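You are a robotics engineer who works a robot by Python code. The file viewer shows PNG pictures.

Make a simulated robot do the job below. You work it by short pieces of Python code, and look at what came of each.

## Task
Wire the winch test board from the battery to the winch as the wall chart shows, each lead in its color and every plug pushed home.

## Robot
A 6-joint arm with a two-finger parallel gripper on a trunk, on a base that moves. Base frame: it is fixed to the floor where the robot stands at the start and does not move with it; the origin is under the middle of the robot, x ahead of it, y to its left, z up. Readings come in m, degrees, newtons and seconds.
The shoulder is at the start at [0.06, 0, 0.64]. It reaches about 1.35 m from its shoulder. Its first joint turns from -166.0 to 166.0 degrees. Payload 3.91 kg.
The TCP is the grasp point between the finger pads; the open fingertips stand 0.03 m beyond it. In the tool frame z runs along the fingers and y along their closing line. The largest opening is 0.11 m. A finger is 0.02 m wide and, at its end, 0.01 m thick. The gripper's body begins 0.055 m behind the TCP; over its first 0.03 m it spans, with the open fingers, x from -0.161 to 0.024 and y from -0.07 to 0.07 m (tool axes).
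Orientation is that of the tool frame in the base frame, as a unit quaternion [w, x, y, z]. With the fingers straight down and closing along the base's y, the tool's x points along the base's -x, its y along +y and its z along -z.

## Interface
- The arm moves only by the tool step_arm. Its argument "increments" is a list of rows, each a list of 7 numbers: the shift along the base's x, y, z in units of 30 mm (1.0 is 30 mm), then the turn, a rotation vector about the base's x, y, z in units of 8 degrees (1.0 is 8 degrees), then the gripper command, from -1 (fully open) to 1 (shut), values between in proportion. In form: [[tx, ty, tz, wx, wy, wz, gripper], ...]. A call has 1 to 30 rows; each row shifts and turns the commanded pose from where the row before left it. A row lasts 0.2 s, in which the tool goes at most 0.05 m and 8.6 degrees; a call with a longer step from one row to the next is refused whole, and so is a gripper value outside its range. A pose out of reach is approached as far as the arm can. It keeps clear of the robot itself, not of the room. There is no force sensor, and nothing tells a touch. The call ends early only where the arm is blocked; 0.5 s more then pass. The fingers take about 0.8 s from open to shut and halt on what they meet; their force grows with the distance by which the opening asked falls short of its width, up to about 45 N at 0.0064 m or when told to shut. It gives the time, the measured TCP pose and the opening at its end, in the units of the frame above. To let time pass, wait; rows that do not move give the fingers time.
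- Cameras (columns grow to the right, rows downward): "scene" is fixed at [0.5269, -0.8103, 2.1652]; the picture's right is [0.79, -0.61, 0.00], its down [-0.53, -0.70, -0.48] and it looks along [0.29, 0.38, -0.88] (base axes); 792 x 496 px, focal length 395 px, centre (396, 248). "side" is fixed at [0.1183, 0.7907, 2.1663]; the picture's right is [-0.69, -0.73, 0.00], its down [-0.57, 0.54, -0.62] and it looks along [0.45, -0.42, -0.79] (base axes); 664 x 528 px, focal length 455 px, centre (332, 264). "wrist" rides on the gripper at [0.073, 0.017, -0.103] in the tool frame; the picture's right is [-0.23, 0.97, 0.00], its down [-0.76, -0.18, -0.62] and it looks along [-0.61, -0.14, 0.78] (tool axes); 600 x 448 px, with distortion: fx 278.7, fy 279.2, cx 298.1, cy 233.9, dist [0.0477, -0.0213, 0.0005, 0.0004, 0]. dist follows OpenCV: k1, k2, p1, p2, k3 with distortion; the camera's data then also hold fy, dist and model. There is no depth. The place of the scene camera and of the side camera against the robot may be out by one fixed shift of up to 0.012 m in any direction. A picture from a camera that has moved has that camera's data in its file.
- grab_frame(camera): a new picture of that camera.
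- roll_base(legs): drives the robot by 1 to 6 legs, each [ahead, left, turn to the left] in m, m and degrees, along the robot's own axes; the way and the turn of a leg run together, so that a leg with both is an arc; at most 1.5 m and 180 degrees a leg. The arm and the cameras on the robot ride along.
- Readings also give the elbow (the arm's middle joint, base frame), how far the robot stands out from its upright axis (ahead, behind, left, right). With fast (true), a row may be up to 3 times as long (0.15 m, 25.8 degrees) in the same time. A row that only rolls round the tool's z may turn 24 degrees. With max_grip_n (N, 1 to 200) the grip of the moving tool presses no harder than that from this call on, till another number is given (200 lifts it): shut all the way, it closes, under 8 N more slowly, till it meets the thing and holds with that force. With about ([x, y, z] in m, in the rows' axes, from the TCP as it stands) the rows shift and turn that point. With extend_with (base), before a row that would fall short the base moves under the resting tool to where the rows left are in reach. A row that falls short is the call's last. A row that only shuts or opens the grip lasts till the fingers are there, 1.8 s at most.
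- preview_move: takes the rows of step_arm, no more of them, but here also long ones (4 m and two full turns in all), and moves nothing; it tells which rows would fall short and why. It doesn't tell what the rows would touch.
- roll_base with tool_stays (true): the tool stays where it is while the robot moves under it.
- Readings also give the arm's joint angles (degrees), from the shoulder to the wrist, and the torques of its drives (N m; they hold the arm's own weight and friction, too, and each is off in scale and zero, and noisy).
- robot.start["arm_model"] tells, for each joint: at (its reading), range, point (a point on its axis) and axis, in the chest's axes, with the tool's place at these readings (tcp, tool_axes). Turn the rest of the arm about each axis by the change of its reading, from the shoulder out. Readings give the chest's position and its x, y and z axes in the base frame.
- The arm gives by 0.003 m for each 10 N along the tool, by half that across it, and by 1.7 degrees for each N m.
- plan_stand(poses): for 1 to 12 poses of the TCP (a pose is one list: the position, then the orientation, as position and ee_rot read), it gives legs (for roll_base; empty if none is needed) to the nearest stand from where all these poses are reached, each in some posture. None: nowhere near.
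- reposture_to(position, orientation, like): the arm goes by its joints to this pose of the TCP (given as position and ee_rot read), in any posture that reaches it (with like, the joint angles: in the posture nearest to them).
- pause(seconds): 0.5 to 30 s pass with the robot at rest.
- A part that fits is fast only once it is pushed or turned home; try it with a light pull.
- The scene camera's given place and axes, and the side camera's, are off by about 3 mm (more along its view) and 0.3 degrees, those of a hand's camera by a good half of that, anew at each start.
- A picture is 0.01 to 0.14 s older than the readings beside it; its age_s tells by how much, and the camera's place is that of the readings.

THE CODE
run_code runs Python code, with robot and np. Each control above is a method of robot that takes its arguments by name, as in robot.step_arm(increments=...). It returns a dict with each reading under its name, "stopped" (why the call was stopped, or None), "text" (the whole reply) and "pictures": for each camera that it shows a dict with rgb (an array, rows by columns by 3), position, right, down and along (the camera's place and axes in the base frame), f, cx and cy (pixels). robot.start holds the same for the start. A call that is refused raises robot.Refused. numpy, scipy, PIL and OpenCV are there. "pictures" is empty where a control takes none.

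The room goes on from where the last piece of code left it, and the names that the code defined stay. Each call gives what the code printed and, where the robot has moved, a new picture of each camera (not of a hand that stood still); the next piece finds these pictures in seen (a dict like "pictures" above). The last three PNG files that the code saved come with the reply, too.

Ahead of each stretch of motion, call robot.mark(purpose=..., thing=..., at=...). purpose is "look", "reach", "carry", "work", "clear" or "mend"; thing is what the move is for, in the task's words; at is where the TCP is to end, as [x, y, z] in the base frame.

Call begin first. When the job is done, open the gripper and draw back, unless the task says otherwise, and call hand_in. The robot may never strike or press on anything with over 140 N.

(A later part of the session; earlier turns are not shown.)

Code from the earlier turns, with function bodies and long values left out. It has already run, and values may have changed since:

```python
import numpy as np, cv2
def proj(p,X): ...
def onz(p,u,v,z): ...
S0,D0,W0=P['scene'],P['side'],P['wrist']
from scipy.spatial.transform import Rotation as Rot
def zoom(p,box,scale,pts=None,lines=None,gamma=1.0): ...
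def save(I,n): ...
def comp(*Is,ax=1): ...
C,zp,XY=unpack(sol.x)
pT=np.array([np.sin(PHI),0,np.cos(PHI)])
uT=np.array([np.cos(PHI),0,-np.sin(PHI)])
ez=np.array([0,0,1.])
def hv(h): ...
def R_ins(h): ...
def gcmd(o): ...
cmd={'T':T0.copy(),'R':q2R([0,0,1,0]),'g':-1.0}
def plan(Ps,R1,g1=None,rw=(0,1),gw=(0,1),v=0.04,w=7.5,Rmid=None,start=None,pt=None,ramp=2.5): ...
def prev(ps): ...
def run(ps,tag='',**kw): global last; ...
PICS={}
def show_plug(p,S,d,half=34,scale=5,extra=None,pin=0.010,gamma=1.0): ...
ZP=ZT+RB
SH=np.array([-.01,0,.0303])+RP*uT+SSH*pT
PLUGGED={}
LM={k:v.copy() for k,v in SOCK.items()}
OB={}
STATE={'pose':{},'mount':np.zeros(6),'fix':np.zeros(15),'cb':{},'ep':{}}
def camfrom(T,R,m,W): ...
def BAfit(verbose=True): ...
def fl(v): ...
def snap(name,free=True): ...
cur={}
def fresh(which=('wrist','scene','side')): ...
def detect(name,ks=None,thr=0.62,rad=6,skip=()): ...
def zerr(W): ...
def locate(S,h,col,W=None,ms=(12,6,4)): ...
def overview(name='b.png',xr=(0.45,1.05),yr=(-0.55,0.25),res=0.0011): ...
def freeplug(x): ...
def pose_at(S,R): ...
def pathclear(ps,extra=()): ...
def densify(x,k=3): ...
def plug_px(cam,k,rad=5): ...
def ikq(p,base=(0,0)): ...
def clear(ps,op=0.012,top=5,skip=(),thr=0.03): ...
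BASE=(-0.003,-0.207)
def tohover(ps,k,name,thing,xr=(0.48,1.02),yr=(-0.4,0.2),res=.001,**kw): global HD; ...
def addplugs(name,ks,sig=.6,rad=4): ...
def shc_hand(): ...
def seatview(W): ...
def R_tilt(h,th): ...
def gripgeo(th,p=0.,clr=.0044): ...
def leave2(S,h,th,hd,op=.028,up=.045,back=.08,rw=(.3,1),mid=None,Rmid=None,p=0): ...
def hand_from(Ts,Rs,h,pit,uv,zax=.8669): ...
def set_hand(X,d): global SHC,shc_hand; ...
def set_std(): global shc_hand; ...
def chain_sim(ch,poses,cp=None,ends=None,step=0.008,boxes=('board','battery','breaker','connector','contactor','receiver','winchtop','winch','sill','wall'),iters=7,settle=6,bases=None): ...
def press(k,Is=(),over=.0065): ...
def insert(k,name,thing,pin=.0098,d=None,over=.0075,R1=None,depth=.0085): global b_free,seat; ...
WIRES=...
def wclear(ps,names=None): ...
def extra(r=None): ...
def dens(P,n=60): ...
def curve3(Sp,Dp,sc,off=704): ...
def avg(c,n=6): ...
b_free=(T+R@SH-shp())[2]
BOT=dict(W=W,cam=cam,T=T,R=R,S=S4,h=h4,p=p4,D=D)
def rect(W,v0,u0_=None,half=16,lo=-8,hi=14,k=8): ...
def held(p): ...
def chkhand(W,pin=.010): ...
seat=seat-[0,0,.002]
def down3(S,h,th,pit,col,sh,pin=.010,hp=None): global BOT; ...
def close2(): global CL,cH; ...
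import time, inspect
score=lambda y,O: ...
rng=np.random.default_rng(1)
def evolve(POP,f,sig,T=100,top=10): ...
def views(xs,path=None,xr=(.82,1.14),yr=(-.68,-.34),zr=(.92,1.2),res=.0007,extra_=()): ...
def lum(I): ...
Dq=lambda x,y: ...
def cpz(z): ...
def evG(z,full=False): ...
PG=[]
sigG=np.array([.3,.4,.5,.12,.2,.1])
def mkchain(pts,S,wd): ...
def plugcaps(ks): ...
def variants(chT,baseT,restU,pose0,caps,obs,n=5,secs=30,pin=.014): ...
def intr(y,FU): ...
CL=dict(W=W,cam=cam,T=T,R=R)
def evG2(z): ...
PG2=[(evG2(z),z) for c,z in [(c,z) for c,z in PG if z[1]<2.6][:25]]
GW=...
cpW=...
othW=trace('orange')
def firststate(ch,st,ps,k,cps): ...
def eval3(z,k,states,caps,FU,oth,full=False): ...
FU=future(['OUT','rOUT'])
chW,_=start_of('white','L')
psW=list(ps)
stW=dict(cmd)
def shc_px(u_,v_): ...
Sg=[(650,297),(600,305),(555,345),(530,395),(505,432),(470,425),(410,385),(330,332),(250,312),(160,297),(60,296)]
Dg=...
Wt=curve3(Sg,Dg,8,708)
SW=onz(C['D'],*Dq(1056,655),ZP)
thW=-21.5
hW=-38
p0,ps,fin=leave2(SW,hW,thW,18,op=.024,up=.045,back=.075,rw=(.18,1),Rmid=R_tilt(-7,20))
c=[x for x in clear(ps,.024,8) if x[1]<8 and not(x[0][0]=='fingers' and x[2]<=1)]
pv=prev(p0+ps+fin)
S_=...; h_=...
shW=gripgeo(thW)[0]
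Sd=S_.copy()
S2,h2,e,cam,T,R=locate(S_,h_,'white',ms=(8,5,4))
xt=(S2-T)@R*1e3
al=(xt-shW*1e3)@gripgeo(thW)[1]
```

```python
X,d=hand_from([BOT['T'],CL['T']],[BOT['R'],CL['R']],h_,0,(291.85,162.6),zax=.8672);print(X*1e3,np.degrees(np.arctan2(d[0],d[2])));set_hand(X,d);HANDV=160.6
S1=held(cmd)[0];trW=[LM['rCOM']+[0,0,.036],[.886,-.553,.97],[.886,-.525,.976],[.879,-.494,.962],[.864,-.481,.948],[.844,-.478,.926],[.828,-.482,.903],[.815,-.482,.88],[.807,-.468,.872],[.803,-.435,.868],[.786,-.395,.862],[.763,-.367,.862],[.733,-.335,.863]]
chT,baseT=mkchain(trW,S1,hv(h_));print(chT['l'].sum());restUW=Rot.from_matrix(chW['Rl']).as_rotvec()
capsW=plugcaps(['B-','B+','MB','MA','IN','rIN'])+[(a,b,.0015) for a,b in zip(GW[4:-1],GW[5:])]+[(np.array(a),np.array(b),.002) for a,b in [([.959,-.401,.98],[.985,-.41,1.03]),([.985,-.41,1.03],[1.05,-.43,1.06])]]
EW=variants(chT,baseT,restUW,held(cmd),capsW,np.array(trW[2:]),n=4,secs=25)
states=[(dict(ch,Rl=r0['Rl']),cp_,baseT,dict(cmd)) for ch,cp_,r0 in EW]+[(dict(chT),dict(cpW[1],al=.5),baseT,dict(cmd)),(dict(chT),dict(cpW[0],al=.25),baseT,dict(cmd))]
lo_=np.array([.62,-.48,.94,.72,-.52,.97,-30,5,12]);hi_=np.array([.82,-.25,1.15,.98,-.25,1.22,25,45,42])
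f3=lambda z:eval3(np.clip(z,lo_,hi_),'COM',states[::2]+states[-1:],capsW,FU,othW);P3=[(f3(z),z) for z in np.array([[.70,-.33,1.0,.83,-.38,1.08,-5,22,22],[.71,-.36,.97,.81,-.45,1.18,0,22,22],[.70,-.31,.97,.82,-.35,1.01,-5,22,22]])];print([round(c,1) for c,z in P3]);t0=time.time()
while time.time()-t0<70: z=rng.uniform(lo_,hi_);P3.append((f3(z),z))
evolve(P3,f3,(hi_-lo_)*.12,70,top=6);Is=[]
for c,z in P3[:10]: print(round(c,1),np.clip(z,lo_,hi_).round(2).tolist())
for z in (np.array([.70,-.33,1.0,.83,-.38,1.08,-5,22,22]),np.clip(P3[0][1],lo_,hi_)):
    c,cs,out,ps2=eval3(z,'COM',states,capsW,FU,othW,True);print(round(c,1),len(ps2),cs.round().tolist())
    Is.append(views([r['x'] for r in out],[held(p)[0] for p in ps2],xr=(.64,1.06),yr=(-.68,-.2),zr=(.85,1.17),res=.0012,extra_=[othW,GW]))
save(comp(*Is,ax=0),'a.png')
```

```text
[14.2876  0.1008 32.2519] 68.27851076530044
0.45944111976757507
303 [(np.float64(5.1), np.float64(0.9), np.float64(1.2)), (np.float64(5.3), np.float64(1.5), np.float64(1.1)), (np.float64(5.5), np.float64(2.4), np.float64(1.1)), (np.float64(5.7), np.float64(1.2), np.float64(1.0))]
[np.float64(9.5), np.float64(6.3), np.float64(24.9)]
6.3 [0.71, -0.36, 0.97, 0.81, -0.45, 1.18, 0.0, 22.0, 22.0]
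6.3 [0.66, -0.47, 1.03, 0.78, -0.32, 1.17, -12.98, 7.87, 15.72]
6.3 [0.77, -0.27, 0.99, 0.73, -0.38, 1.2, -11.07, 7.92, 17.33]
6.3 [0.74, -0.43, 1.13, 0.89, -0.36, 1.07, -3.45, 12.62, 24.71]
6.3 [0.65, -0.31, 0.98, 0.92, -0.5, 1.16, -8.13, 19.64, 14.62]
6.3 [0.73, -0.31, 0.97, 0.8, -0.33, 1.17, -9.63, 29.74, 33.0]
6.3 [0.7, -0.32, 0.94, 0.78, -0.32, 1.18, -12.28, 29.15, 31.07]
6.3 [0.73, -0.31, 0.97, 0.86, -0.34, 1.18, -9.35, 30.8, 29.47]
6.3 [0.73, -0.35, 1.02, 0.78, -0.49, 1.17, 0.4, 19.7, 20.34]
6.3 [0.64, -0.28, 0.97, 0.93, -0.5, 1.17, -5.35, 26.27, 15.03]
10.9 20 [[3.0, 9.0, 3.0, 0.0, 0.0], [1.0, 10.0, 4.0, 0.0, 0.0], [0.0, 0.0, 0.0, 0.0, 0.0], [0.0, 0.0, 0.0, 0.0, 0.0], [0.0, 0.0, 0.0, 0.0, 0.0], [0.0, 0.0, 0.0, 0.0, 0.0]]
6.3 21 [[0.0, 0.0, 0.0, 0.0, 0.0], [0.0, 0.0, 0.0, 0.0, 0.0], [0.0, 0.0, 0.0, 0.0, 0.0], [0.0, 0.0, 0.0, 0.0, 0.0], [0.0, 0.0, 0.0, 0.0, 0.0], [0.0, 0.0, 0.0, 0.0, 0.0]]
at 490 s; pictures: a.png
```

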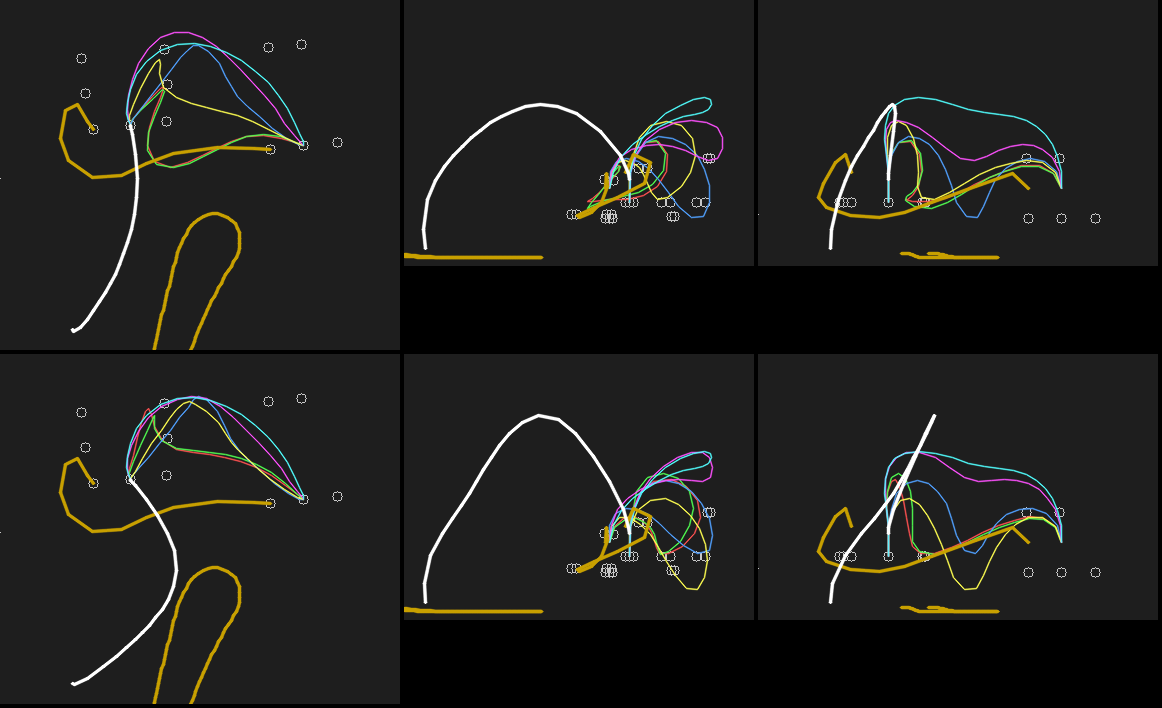

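```python
best=None
for z in ([.71,-.33,1.0,.87,-.41,1.2,-5,22,22],[.71,-.36,.97,.81,-.45,1.18,0,22,22],[.70,-.34,1.02,.91,-.45,1.18,-5,22,20],[.70,-.31,1.05,.88,-.36,1.2,-5,22,24],[.70,-.33,1.05,.93,-.42,1.2,-5,25,30]):
    c,cs,out,ps2=eval3(np.array(z),'COM',states,capsW,FU,othW,True);m=np.array([intr(r['y'],FU)[0] for r in out]);sc=np.minimum(m[:,0],.045).mean()+m[:,0].min()-c*.001
    print(z,round(c,1),len(ps2),(m.T*1e3).round().tolist(),round(pathclear(ps2[2:]),3),wclear(ps2,['g','l5']))
    if best is None or sc>best[0]: best=(sc,z,ps2)
print(best[1]);ps=best[2]
tohover(ps,'COM','hover24','white lead, plug for contactor COM',xr=(0.65,1.12),yr=(-0.7,-0.15),res=.0007)
save(chkhand(avg('wrist',4),.014),'c.png')
```

```text
[0.71, -0.33, 1.0, 0.87, -0.41, 1.2, -5, 22, 22] 6.3 21 [[30.0, 30.0, 34.0, 34.0, 40.0, 40.0], [25.0, 24.0, 24.0, 26.0, 30.0, 31.0]] 0.04 {'g': (12, 0)}
[0.71, -0.36, 0.97, 0.81, -0.45, 1.18, 0, 22, 22] 6.3 21 [[28.0, 29.0, 34.0, 31.0, 40.0, 40.0], [26.0, 28.0, 24.0, 24.0, 31.0, 31.0]] 0.04 {'g': (12, 0)}
[0.7, -0.34, 1.02, 0.91, -0.45, 1.18, -5, 22, 20] 6.3 21 [[29.0, 28.0, 33.0, 34.0, 40.0, 40.0], [23.0, 27.0, 24.0, 26.0, 30.0, 31.0]] 0.04 {'g': (12, 0)}
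[0.7, -0.31, 1.05, 0.88, -0.36, 1.2, -5, 22, 24] 6.6 22 [[30.0, 30.0, 34.0, 34.0, 40.0, 40.0], [24.0, 24.0, 24.0, 26.0, 31.0, 31.0]] 0.04 {'g': (11, 0)}
[0.7, -0.33, 1.05, 0.93, -0.42, 1.2, -5, 25, 30] 6.6 22 [[36.0, 29.0, 34.0, 34.0, 40.0, 40.0], [28.0, 25.0, 24.0, 26.0, 31.0, 31.0]] 0.04 {'g': (12, 0)}
[0.71, -0.33, 1.0, 0.87, -0.41, 1.2, -5, 22, 22]
hover24 n 21 t 495.0 err mm [-3.8  0.8  1.8] deg [ 0.2   0.58 -0.06] open 0.0101 q [19.3, 11.1, 0.0, 99.7, 80.6, 38.7, -96.2] tq [-0.53, -39.61, 0.8, -20.02, 0.93, -0.05, 0.33]
at 495 s; pictures: scene, wrist, side, a.png, b.png, c.png
```

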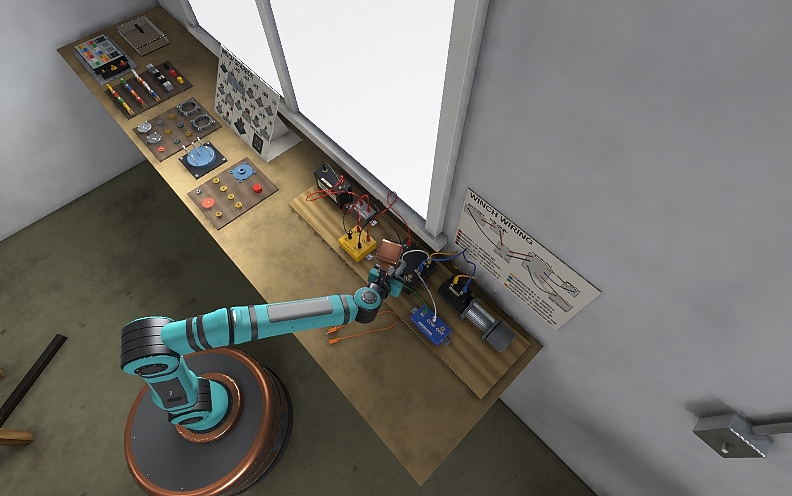

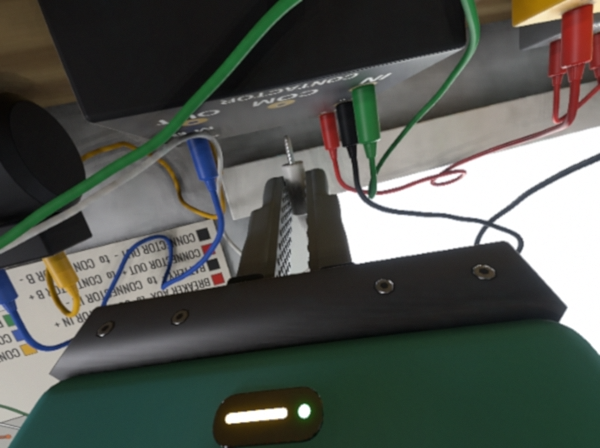

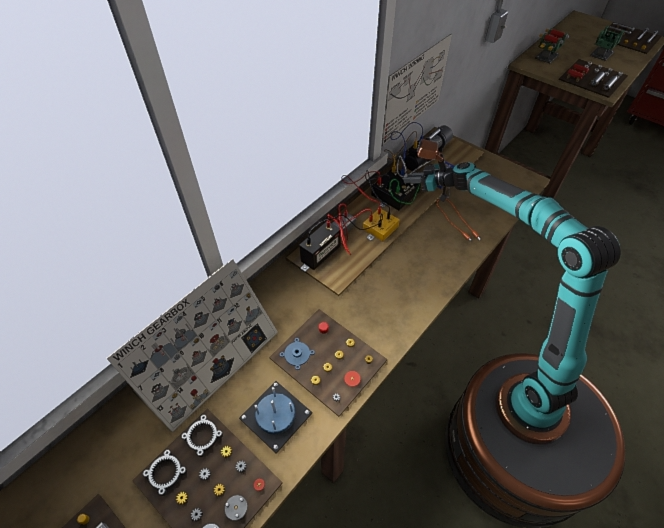

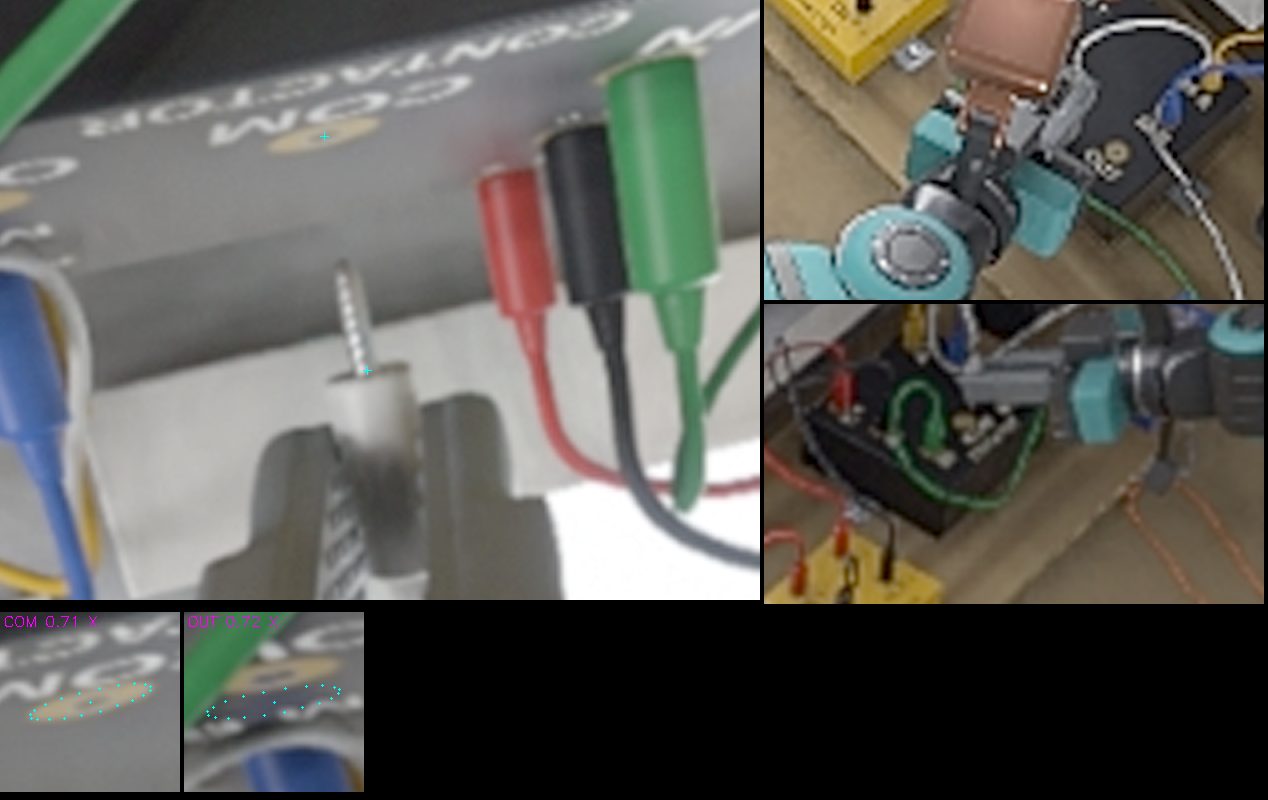

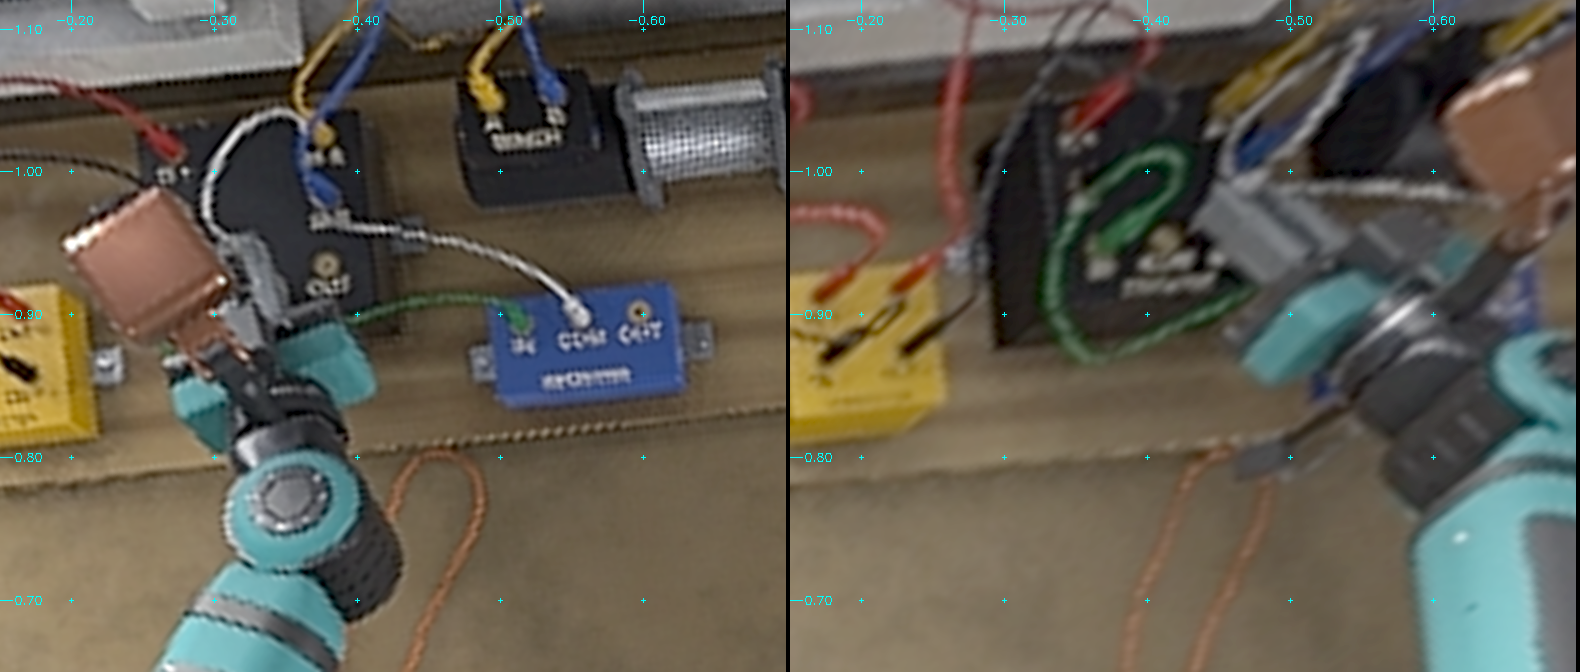

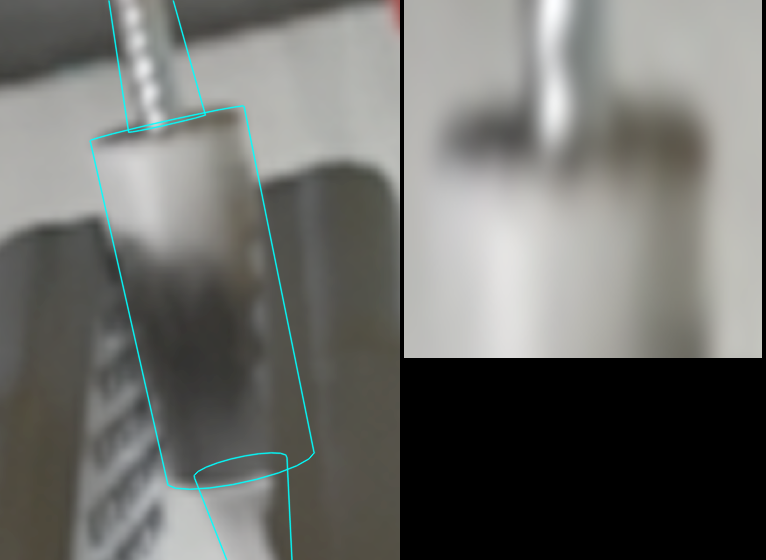

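```python
Tl=detect('hover24',['COM'],thr=.75);I1=addplugs('hover24',['IN','B+','out+']);OFFS=BAfit()
d,sg=OFFS('hover24','COM',shc_hand());print((d*1e3).round(1),(sg*1e3).round(1));save(comp(Tl,I1),'b.png')
Tt,Rt=PICS['hover24']['tool'];print('pin tilt',np.degrees(Rt@pT)[:2].round(2))
if sg.max()<.0007 and np.abs(d[:2]).max()<.005: ok=insert('COM','hover24','white plug in contactor COM',pin=.0142,d=d,over=.0085,depth=.0085);print(ok)
```

```text
hover24 IN 1.79 [-1.  1.]
hover24 B+ 1.7 [ 2.7 -1. ]
hover24 out+ 1.58 [ 1.8 -1. ]
BA rms 0.9 mount [ 2.   0.1 -3.7 -2.2 -4.3 -1.7] cb [-2.6  1.2  0.7] ep [ 0.7  0.  -1.7] bad [(('hover24', 'B+'), [-7.6, 1.8])]
[  1.2   1.2 -28.9] [0.3 0.2 0.1]
pin tilt [-0.38  0.18]
d [  1.2   1.2 -28.9]
half n 6 t 496.4 err mm [-2.4  1.2  8.4] deg [ 0.47 -0.47 -0.16] open 0.0101 q [19.2, 11.7, 0.0, 101.1, 84.6, 38.4, -100.5] tq [-0.79, -27.98, 1.31, -10.14, -1.04, -0.38, 0.37] 
lag 6.8
NOT ENTERED?
False
at 496 s; pictures: scene, wrist, side, b.png, a.png
```

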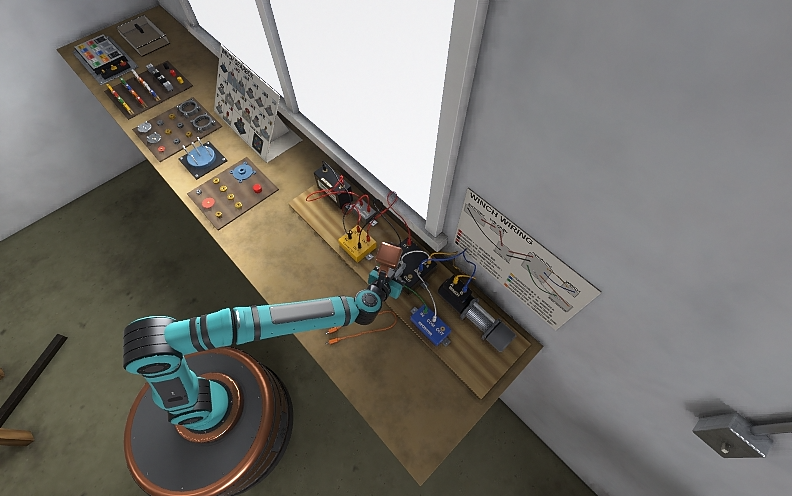

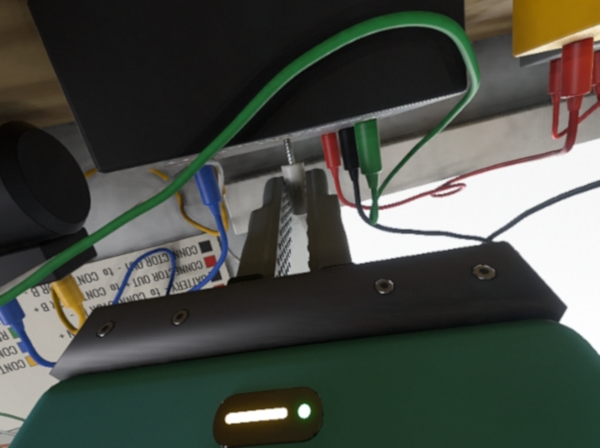

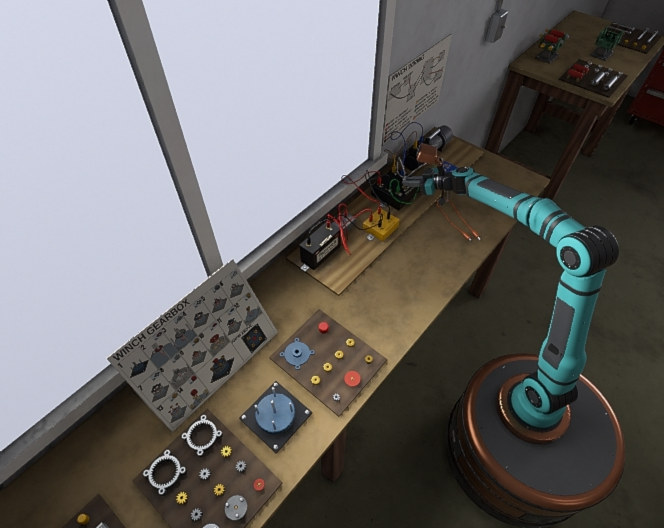

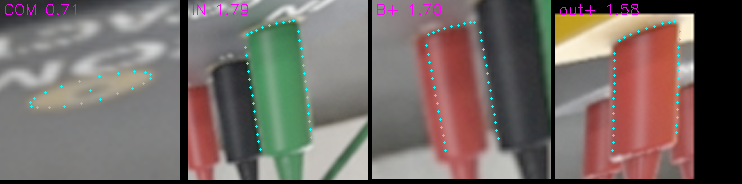

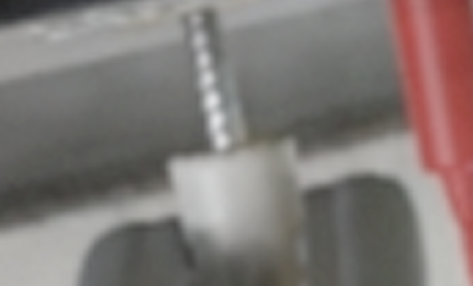

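```python
OB.pop(('hover24','B+'));OFFS=BAfit();d2,sg=OFFS('hover24','COM',shc_hand());print('without B+',(d2*1e3).round(1),'used',(d*1e3).round(1))
W=snap('miss24');I1=addplugs('miss24',['IN','B+','B-','out+'],rad=3);cam=PICS['miss24']['cam'];W=avg('wrist',8)
A=np.clip(rect(W,163,u0_=292,half=30,lo=-36,hi=14,k=10),0,255).astype(np.uint8)
save(comp(comp(A,lum(A)),I1,ax=0),'a.png');print(extra())
```

```text
BA rms 0.86 mount [ 2.   0.  -3.7 -2.1 -4.2 -1.7] cb [-2.6  1.2  0.7] ep [ 0.7  0.1 -1.7] bad []
without B+ [  1.1   1.  -28.7] used [  1.2   1.2 -28.9]
miss24 IN 1.9 [-2.   1.5]
miss24 B+ 1.78 [ 2.2 -0.1]
miss24 B- 1.85 [-3.2  1.6]
miss24 out+ 1.6 [-1.5  1.4]
(array([11.43,  9.86]), -0.79)
at 496 s; pictures: a.png
```

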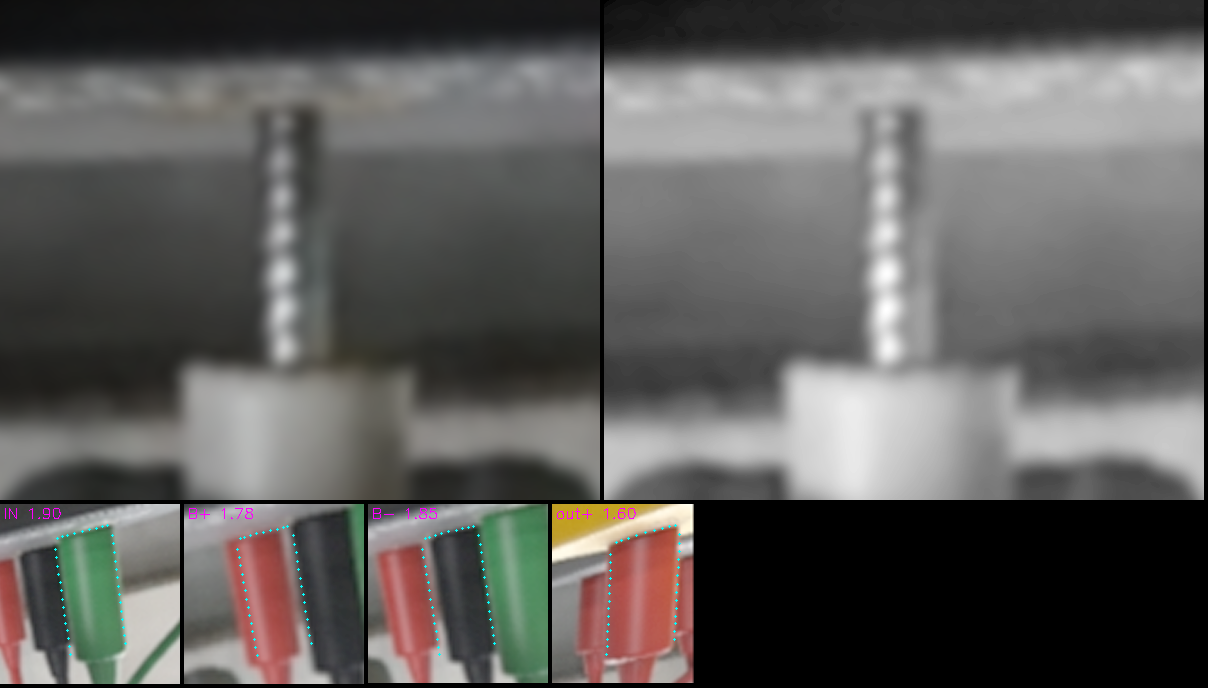

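```python
OB.pop(('miss24','B+'));PICS['miss24']['free']=False;OFFS=BAfit()
d3,sg=OFFS('miss24','COM',shc_hand());hd=22;print('hole minus shoulder: along',(d3@hv(hd)*1e3).round(2),'side',(d3@hv(hd+90)*1e3).round(2),'z',(d3[2]*1e3).round(1),(sg*1e3).round(1))
Tt,Rt=PICS['miss24']['tool'];pd=Rt@pT;print('pin dir along/side deg',np.degrees([pd@hv(hd),pd@hv(hd+90)]).round(2))
Wh=PICS['hover24']['wrist']
A=np.clip(rect(Wh,162.6,u0_=291.85,half=15,lo=-32,hi=60,k=8),0,255).astype(np.uint8);B_=np.clip(rect(W,162.6,u0_=291.85,half=15,lo=-32,hi=60,k=8),0,255).astype(np.uint8);C_=np.clip(rect(CL['W'],162.6,u0_=291.85,half=15,lo=-32,hi=60,k=8),0,255).astype(np.uint8)
save(comp(C_,A,B_,lum(A),lum(B_)),'a.png')
for w in (Wh,W): g=rect(w,162.6,u0_=291.85,half=15,lo=-8,hi=8,k=2)@[.299,.587,.114];print(g[::2,::2].round().astype(int)[5:13,1:29])
```

```text
BA rms 0.87 mount [ 2.   0.  -3.6 -2.  -4.2 -1.6] cb [-2.6  1.1  0.7] ep [ 0.7  0.1 -1.7] bad [(('miss24', 'B-'), [4.1, -0.9])]
hole minus shoulder: along -1.46 side -1.5 z -12.0 [0.3 0.3 0.2]
pin dir along/side deg [0.57 0.29]
[[140 141 143 143 140 141 140 140 141 139 125 138 172 139 101 103 117 135 145 145 146 150 151 150 148 147 148 150]
 [141 144 144 145 143 143 143 140 139 139 120 125 169 156 110 103 113 127 139 140 138 140 144 147 147 148 147 150]
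 [143 145 146 145 138 131 126 118 114 110  95 118 186 183 125 102 105 102 104 107 108 109 112 124 137 145 147 149]
 [145 146 146 138 118  98  85  73  68  65  66 105 169 158 112  93  93  83  73  74  76  73  75  85 108 135 148 150]
 [145 148 147 135 115  99  88  86  84  79  80  98 121 105  85  85  87  80  74  75  75  67  66  70  91 127 146 150]
 [146 147 148 147 142 141 137 138 136 129 130 128 121 109 103 110 112 104  97  96  91  82  80  83 102 133 147 150]
 [146 148 151 157 161 163 166 166 165 162 162 158 149 140 136 138 135 128 121 114 105  97  95  99 117 140 150 151]
 [147 149 153 159 165 167 172 177 179 180 175 170 163 155 151 148 144 138 132 123 112 103 102 106 122 144 152 152]]
[[ 49  49  50  50  51  51  52  51  51  51  72 132 172 139 101 100 103  82  60  57  59  59  58  59  60  59  57  56]
 [ 47  46  46  47  49  50  50  50  48  49  66 116 171 156 109 100 102  82  59  56  58  58  58  57  57  55  51  48]
 [ 42  41  41  43  45  47  46  46  45  48  59 112 188 184 124 100 100  80  58  54  55  55  54  53  51  49  45  42]
 [ 39  39  42  54  60  56  49  49  50  51  60 106 172 160 110  91  90  73  58  56  56  53  50  47  46  47  44  42]
 [ 36  39  60  92 105  99  90  90  89  82  84 100 123 108  89  88  87  78  73  74  70  62  58  58  63  63  49  42]
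 [ 36  43  81 128 147 144 141 142 138 131 132 131 126 115 111 117 117 109 100  98  90  80  77  83  93  88  57  43]
 [ 42  46  85 141 163 164 165 167 167 164 163 161 153 144 141 141 137 130 120 113 102  94  93 100 112 101  62  49]
 [ 51  56  90 145 166 168 172 175 180 181 177 172 166 159 153 150 145 138 130 120 108 101  99 104 116 104  70  60]]
at 496 s; pictures: a.png
```

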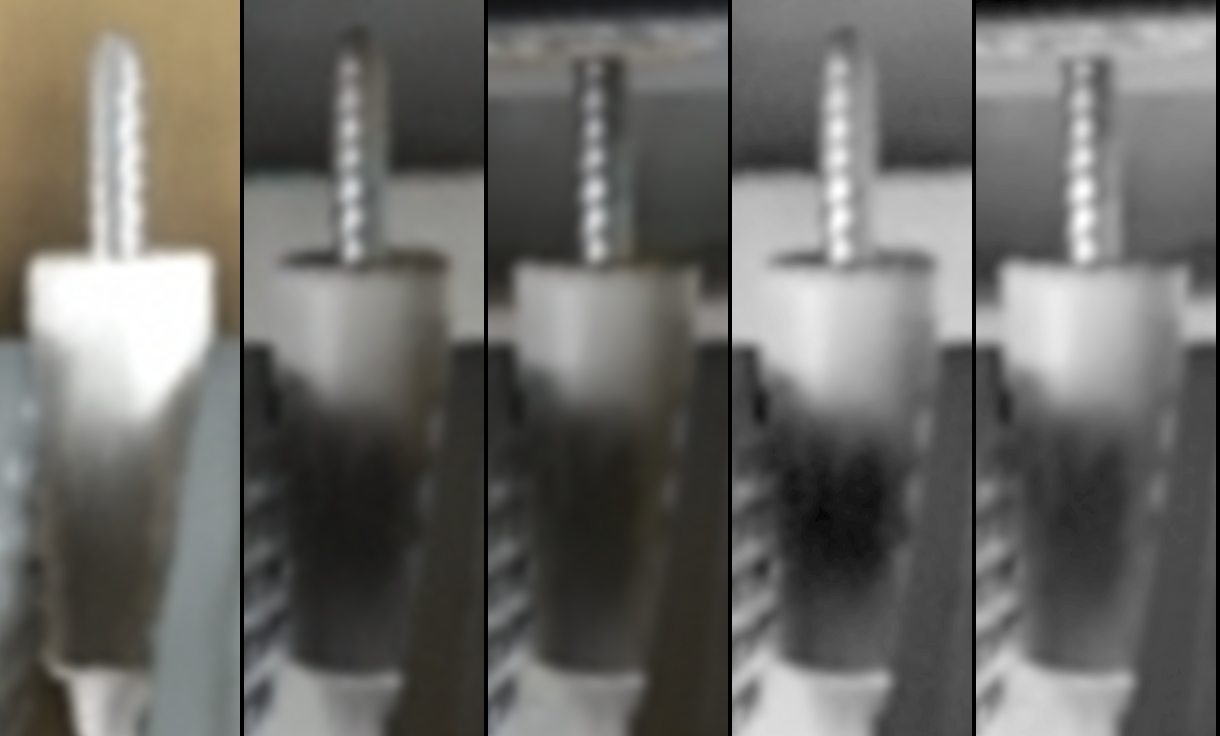

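```python
for k in ('B-','out+','IN'): OB.pop(('miss24',k),None)
def overlay(name,W_,ks,sc=9):
    cam=dict(PICS[name]['cam'],rgb=W_['rgb']);out=[]
    for k in ks:
        X=LM[k];u_,v_=proj(cam,X)[0];a=np.linspace(0,2*np.pi,40);L=[X+.008*np.c_[np.cos(a),np.sin(a),0*a]]
        if k in PLUGGED:
            s=np.cross(ez,X-cam['position']);s/=np.linalg.norm(s);L=[np.array([X+s*.006*q,X+s*.006*q+[0,0,.027]]) for q in(-1,1)]
        out.append(zoom(cam,(u_-20,v_-8,u_+20,v_+(52 if k in PLUGGED else 8)),sc,None,L,.7))
    return out
OB[('miss24','IN')]=(plug_px(PICS['miss24']['cam'],'IN',3)[0],.5);OFFS=BAfit()
o=overlay('hover24',Wh,['IN','MB','out+','COM','OUT']);save(comp(*o[:3],comp(*o[3:],ax=0)),'a.png')
```

```text
BA rms 0.86 mount [ 2.   0.  -3.7 -2.1 -4.2 -1.7] cb [-2.6  1.2  0.7] ep [ 0.7  0.1 -1.7] bad []
at 496 s; pictures: a.png
```

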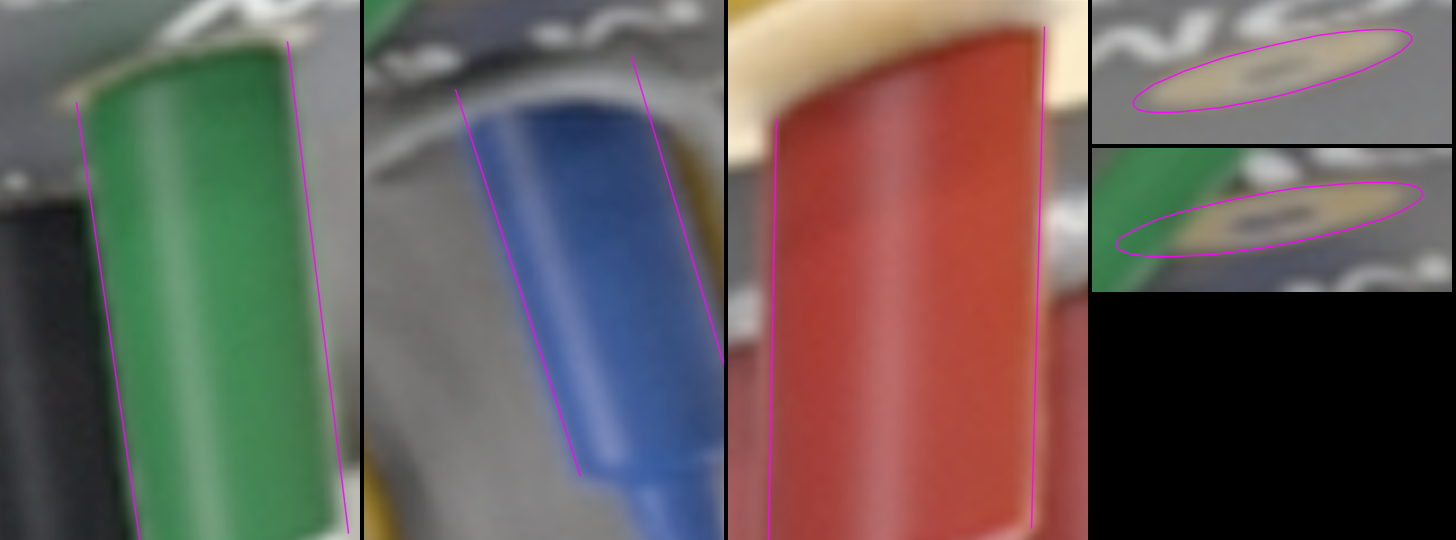

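```python
camh=PICS['hover24']['cam']
for k,o_ in (('COM',(.42,0)),('OUT',(.55,-.1)),('IN',(.45,-.5))): OB[('hover24',k)]=(proj(camh,LM[k])[0]+o_,.2)
OB[('miss24','COM')]=(np.array([285.9,137.7]),.4);OB.pop(('miss24','IN'));OB.pop(('hover24','out+'));OFFS=BAfit()
for it in range(2):
    camh=dict(PICS['hover24']['cam'],rgb=Wh['rgb']);camm=dict(PICS['miss24']['cam'],rgb=W['rgb']);Is=[]
    for k in ('IN','B-','B+','MB','out+'):
        uh,qh,dh,Ih=plug_px(camh,k,1);um,qm,dm,Im=plug_px(camm,k,1);print(k,dh.round(2),dm.round(2));Is+=[Ih,Im]
        if np.abs(dm-dh).max()<2.2: OB[('miss24',k)]=(um-dh*[1,0],.35 if k in('IN','B-') else .6)
    OFFS=BAfit()
    for n in ('hover24','miss24'):
        d3,sg=OFFS(n,'COM',shc_hand());print(n,'hole minus shoulder: along',(d3@hv(hd)*1e3).round(2),'side',(d3@hv(hd+90)*1e3).round(2),'z',(d3[2]*1e3).round(1),(sg*1e3).round(1))
print('used',(d@hv(hd)*1e3).round(2),(d@hv(hd+90)*1e3).round(2))
Tt,Rt=PICS['miss24']['tool'];pd=Rt@pT;print('pin dir along/side deg',np.degrees([pd@hv(hd),pd@hv(hd+90)]).round(2))
save(comp(comp(*Is[::2]),comp(*Is[1::2]),ax=0),'a.png')
```

```text
BA rms 0.85 mount [ 2.1  0.1 -3.9 -2.5 -4.1 -1.8] cb [-2.6  1.2  0.7] ep [ 0.6  0.  -1.5] bad []
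IN [-0.92  1.04] [-2.46  2.01]
B- [-0.9   0.78] [-0.91  1.27]
B+ [-0.33 -0.01] [-1.31  0.94]
MB [0.11 1.59] [-1.06  0.19]
out+ [ 1.41 -0.66] [-1.    1.28]
BA rms 0.86 mount [ 2.1  0.1 -3.9 -2.5 -4.  -2. ] cb [-2.6  1.2  0.7] ep [ 0.6  0.  -1.4] bad []
hover24 hole minus shoulder: along 1.7 side 0.77 z -28.8 [0.3 0.1 0.1]
miss24 hole minus shoulder: along -0.71 side -0.61 z -12.2 [0.4 0.2 0.1]
IN [-0.92  1.05] [-1.56  0.52]
B- [-0.88  0.75] [-0.33  0.22]
B+ [-0.4   0.04] [-0.77 -0.08]
MB [0.2  1.54] [0.32 2.28]
out+ [ 1.29 -0.64] [ 0.6  -0.79]
BA rms 0.87 mount [ 2.   0.1 -3.9 -2.6 -4.  -1.7] cb [-2.6  1.2  0.7] ep [ 0.6  0.  -1.4] bad [(('miss24', 'COM'), [-1.2, 3.6]), (('miss24', 'MB'), [0.2, -3.1])]
hover24 hole minus shoulder: along 1.69 side 0.77 z -28.8 [0.3 0.1 0.1]
miss24 hole minus shoulder: along -0.58 side -0.57 z -12.1 [0.3 0.2 0.1]
used 1.61 0.64
pin dir along/side deg [0.55 0.33]
at 496 s; pictures: a.png
```

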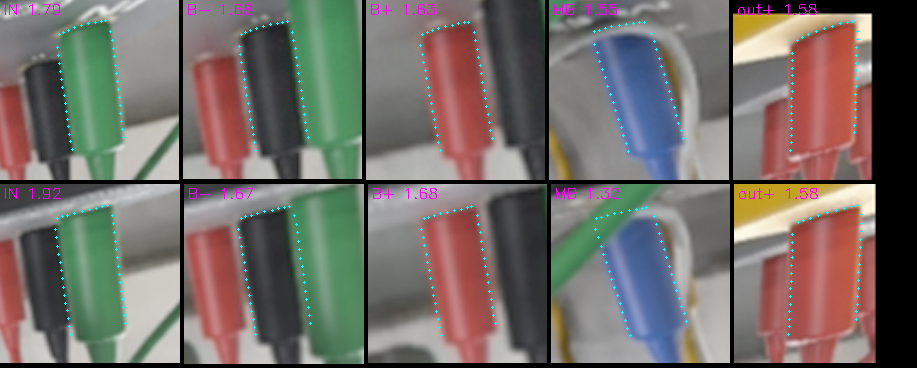

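```python
cH=camfrom(np.zeros(3),np.eye(3),STATE['mount'],W0);rr=X-cH['position'];rr/=np.linalg.norm(rr);Xn=X-.0013*rr;a=np.radians(18.8);dn=np.array([np.cos(a),0,np.sin(a)])
set_hand(Xn,dn);Rn=R_ins(22);seat=seat+.0001*hv(hd)+.0002*hv(hd+90);pin=.0142
robot.mark(purpose='mend',thing='white plug on the rim of contactor COM',at=fl(seat-Rn@SH))
p1=plan([seat+[0,0,pin+.0015]],Rn,v=.005,ramp=1);p2=plan([seat+[0,0,pin-.0085]],Rn,v=.005,ramp=1,start=p1[-1]);ps=p1+p1[-1:]+p2
print(len(ps),clear(ps,.012,3),wclear(ps,['g']))
r=run(ps,'half');fresh(['wrist']);Wa=cur['wrist'];lag=(zerr(Wa)[2]-b_free)*1e3;print('lag',lag.round(1),extra())
if r['stopped'] or lag>5.0: save(seatview(Wa),'a.png');print('NOT ENTERED?')
else:
    robot.mark(purpose='work',thing='push home white plug in contactor COM',at=fl(seat-Rn@SH));print(press('COM',[seatview(Wa)],.0085))
```

```text
8 [(('fingers', 'contactor'), 6, 7), (('fingers', 'plug IN'), 22, 4)] {'g': (29, 7)}
half n 8 t 498.5 err mm [-3.3  1.6  2.7] deg [ 0.22  0.14 -0.55] open 0.0101 q [19.2, 11.8, 0.0, 102.5, 90.1, 38.6, -105.6] tq [-3.18, -36.75, 0.87, -17.87, 0.48, 0.75, 0.51] 
lag 1.0 (array([2.55, 2.08]), -3.18)
home n 5 t 499.5 err mm [-3.5  0.4  9.5] deg [ 0.55 -1.06 -0.49] open 0.0101 q [19.3, 12.2, 0.0, 103.4, 93.3, 39.0, -109.0] tq [-2.07, -21.92, 1.05, -5.06, -2.09, -0.53, 0.52] 
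gap -0.6
pull n 4 t 500.4 err mm [-4.2  0.9  0.1] deg [ 0.31  0.32 -0.33] open 0.0101 q [19.3, 12.0, 0.0, 102.9, 90.7, 38.7, -106.5] tq [-3.45, -40.16, 0.91, -19.37, 1.07, 0.8, 0.31] 
gap in pull -0.6
True
at 500 s; pictures: scene, wrist, side, a.png
```

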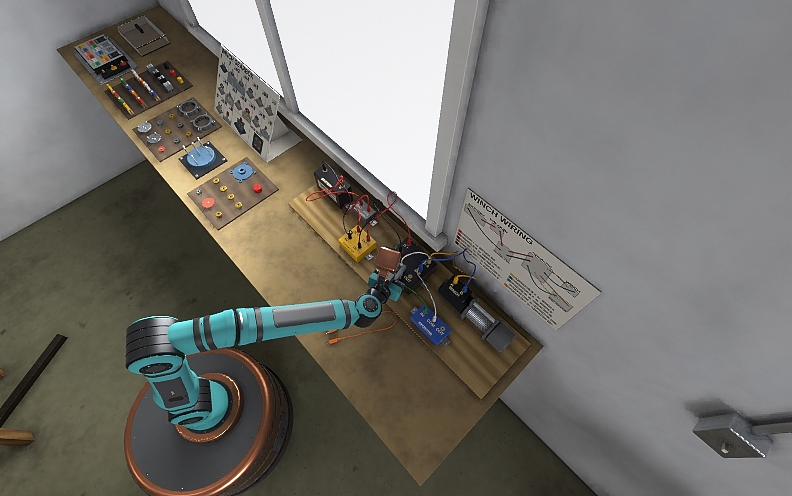

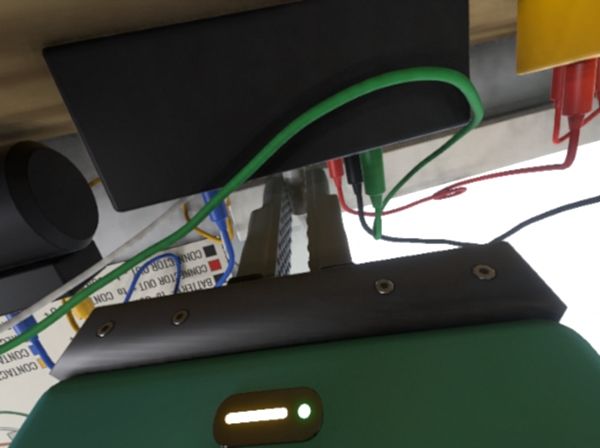

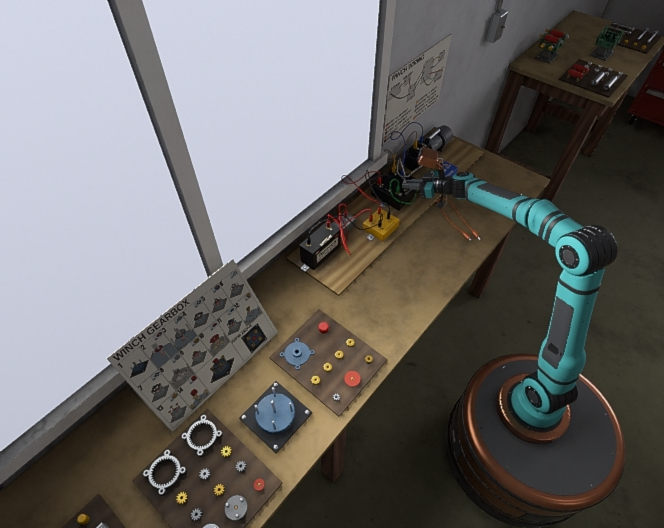

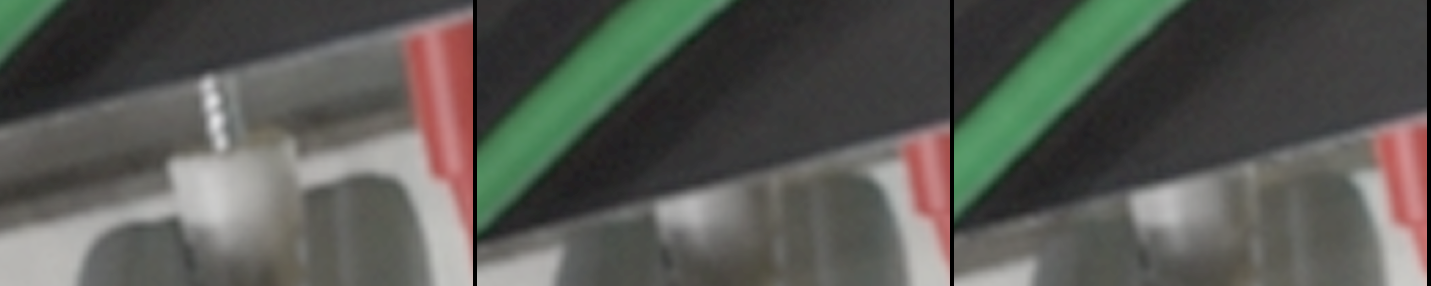

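```python
SHW=(SH.copy(),pT.copy(),uT.copy());set_std()
finW=pose_at(LM['rCOM'],psW[-1]['R']);obsW=np.array(trW[2:]);SWo=np.array([.6646,-.2856,ZP])
def evW(z,full=False):
    x,Rl,hist=chain_sim(chW,[dict(stW)]+psW+[finW],cpz(z),step=.016,iters=5,settle=8);e=score(densify(x,4),obsW);e2=np.linalg.norm(x[-1]-SWo)
    c=np.sqrt(np.mean(e**2)+e2**2*.5)*1e3;return (c,x) if full else c
SG=np.array([0.6757,-0.2806,ZP])
fGW=lambda z:(evG(z)+evW(z))/2
PGW=[(fGW(z),z) for c,z in PG2[:10]+PG[:6]];t0=time.time()
while time.time()-t0<50:
    z=np.array([rng.normal(-.2,.6),rng.normal(.8,1.2),rng.normal(0,.7),rng.uniform(0,1),rng.normal(-.3,.5),rng.normal(-.1,.3)]);PGW.append((fGW(z),z))
evolve(PGW,fGW,sigG*1.5,130)
for c,z in PGW[:8]: print(round(c,1),z.round(2),freeplug(evG(z,True)[1]),freeplug(evW(z,True)[1]))
cur['scene']=avg('scene',5);cur['side']=avg('side',5);overview(xr=(0.5,0.95),yr=(-0.7,-0.25),res=.0007)
```

```text
24.5 [-0.73  0.78 -0.25  0.69 -1.05 -0.5 ] (array([ 0.671, -0.268,  0.866]), -11, 0) (array([ 0.654, -0.249,  0.868]), -51, -4)
24.7 [-0.63  1.07 -0.22  0.7  -0.96 -0.39] (array([ 0.671, -0.268,  0.866]), -11, 0) (array([ 0.659, -0.247,  0.867]), -55, -4)
24.8 [-0.32  1.46 -0.3   0.8  -0.72 -0.1 ] (array([ 0.672, -0.263,  0.866]), -11, 2) (array([ 0.644, -0.26 ,  0.866]), -51, -1)
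25.3 [-0.68  0.97 -0.18  0.67 -0.89 -0.55] (array([ 0.67 , -0.273,  0.866]), -9, 0) (array([ 0.666, -0.241,  0.867]), -57, -4)
25.7 [-0.71  0.47 -0.58  0.5  -1.3  -0.85] (array([ 0.671, -0.276,  0.866]), -7, 0) (array([ 0.659, -0.239,  0.868]), -58, -4)
26.0 [-0.51  1.05 -0.23  0.82 -0.69 -0.07] (array([ 0.668, -0.263,  0.866]), -13, 1) (array([ 0.648, -0.253,  0.866]), -54, -1)
26.1 [-0.62 -0.1  -0.33  0.44 -1.32 -0.75] (array([ 0.671, -0.282,  0.866]), -6, 0) (array([ 0.661, -0.236,  0.868]), -58, -5)
26.6 [-0.47  1.61 -0.37  0.7  -1.03 -0.22] (array([ 0.671, -0.265,  0.866]), -10, 1) (array([ 0.655, -0.245,  0.867]), -53, -4)
at 500 s; pictures: b.png
```

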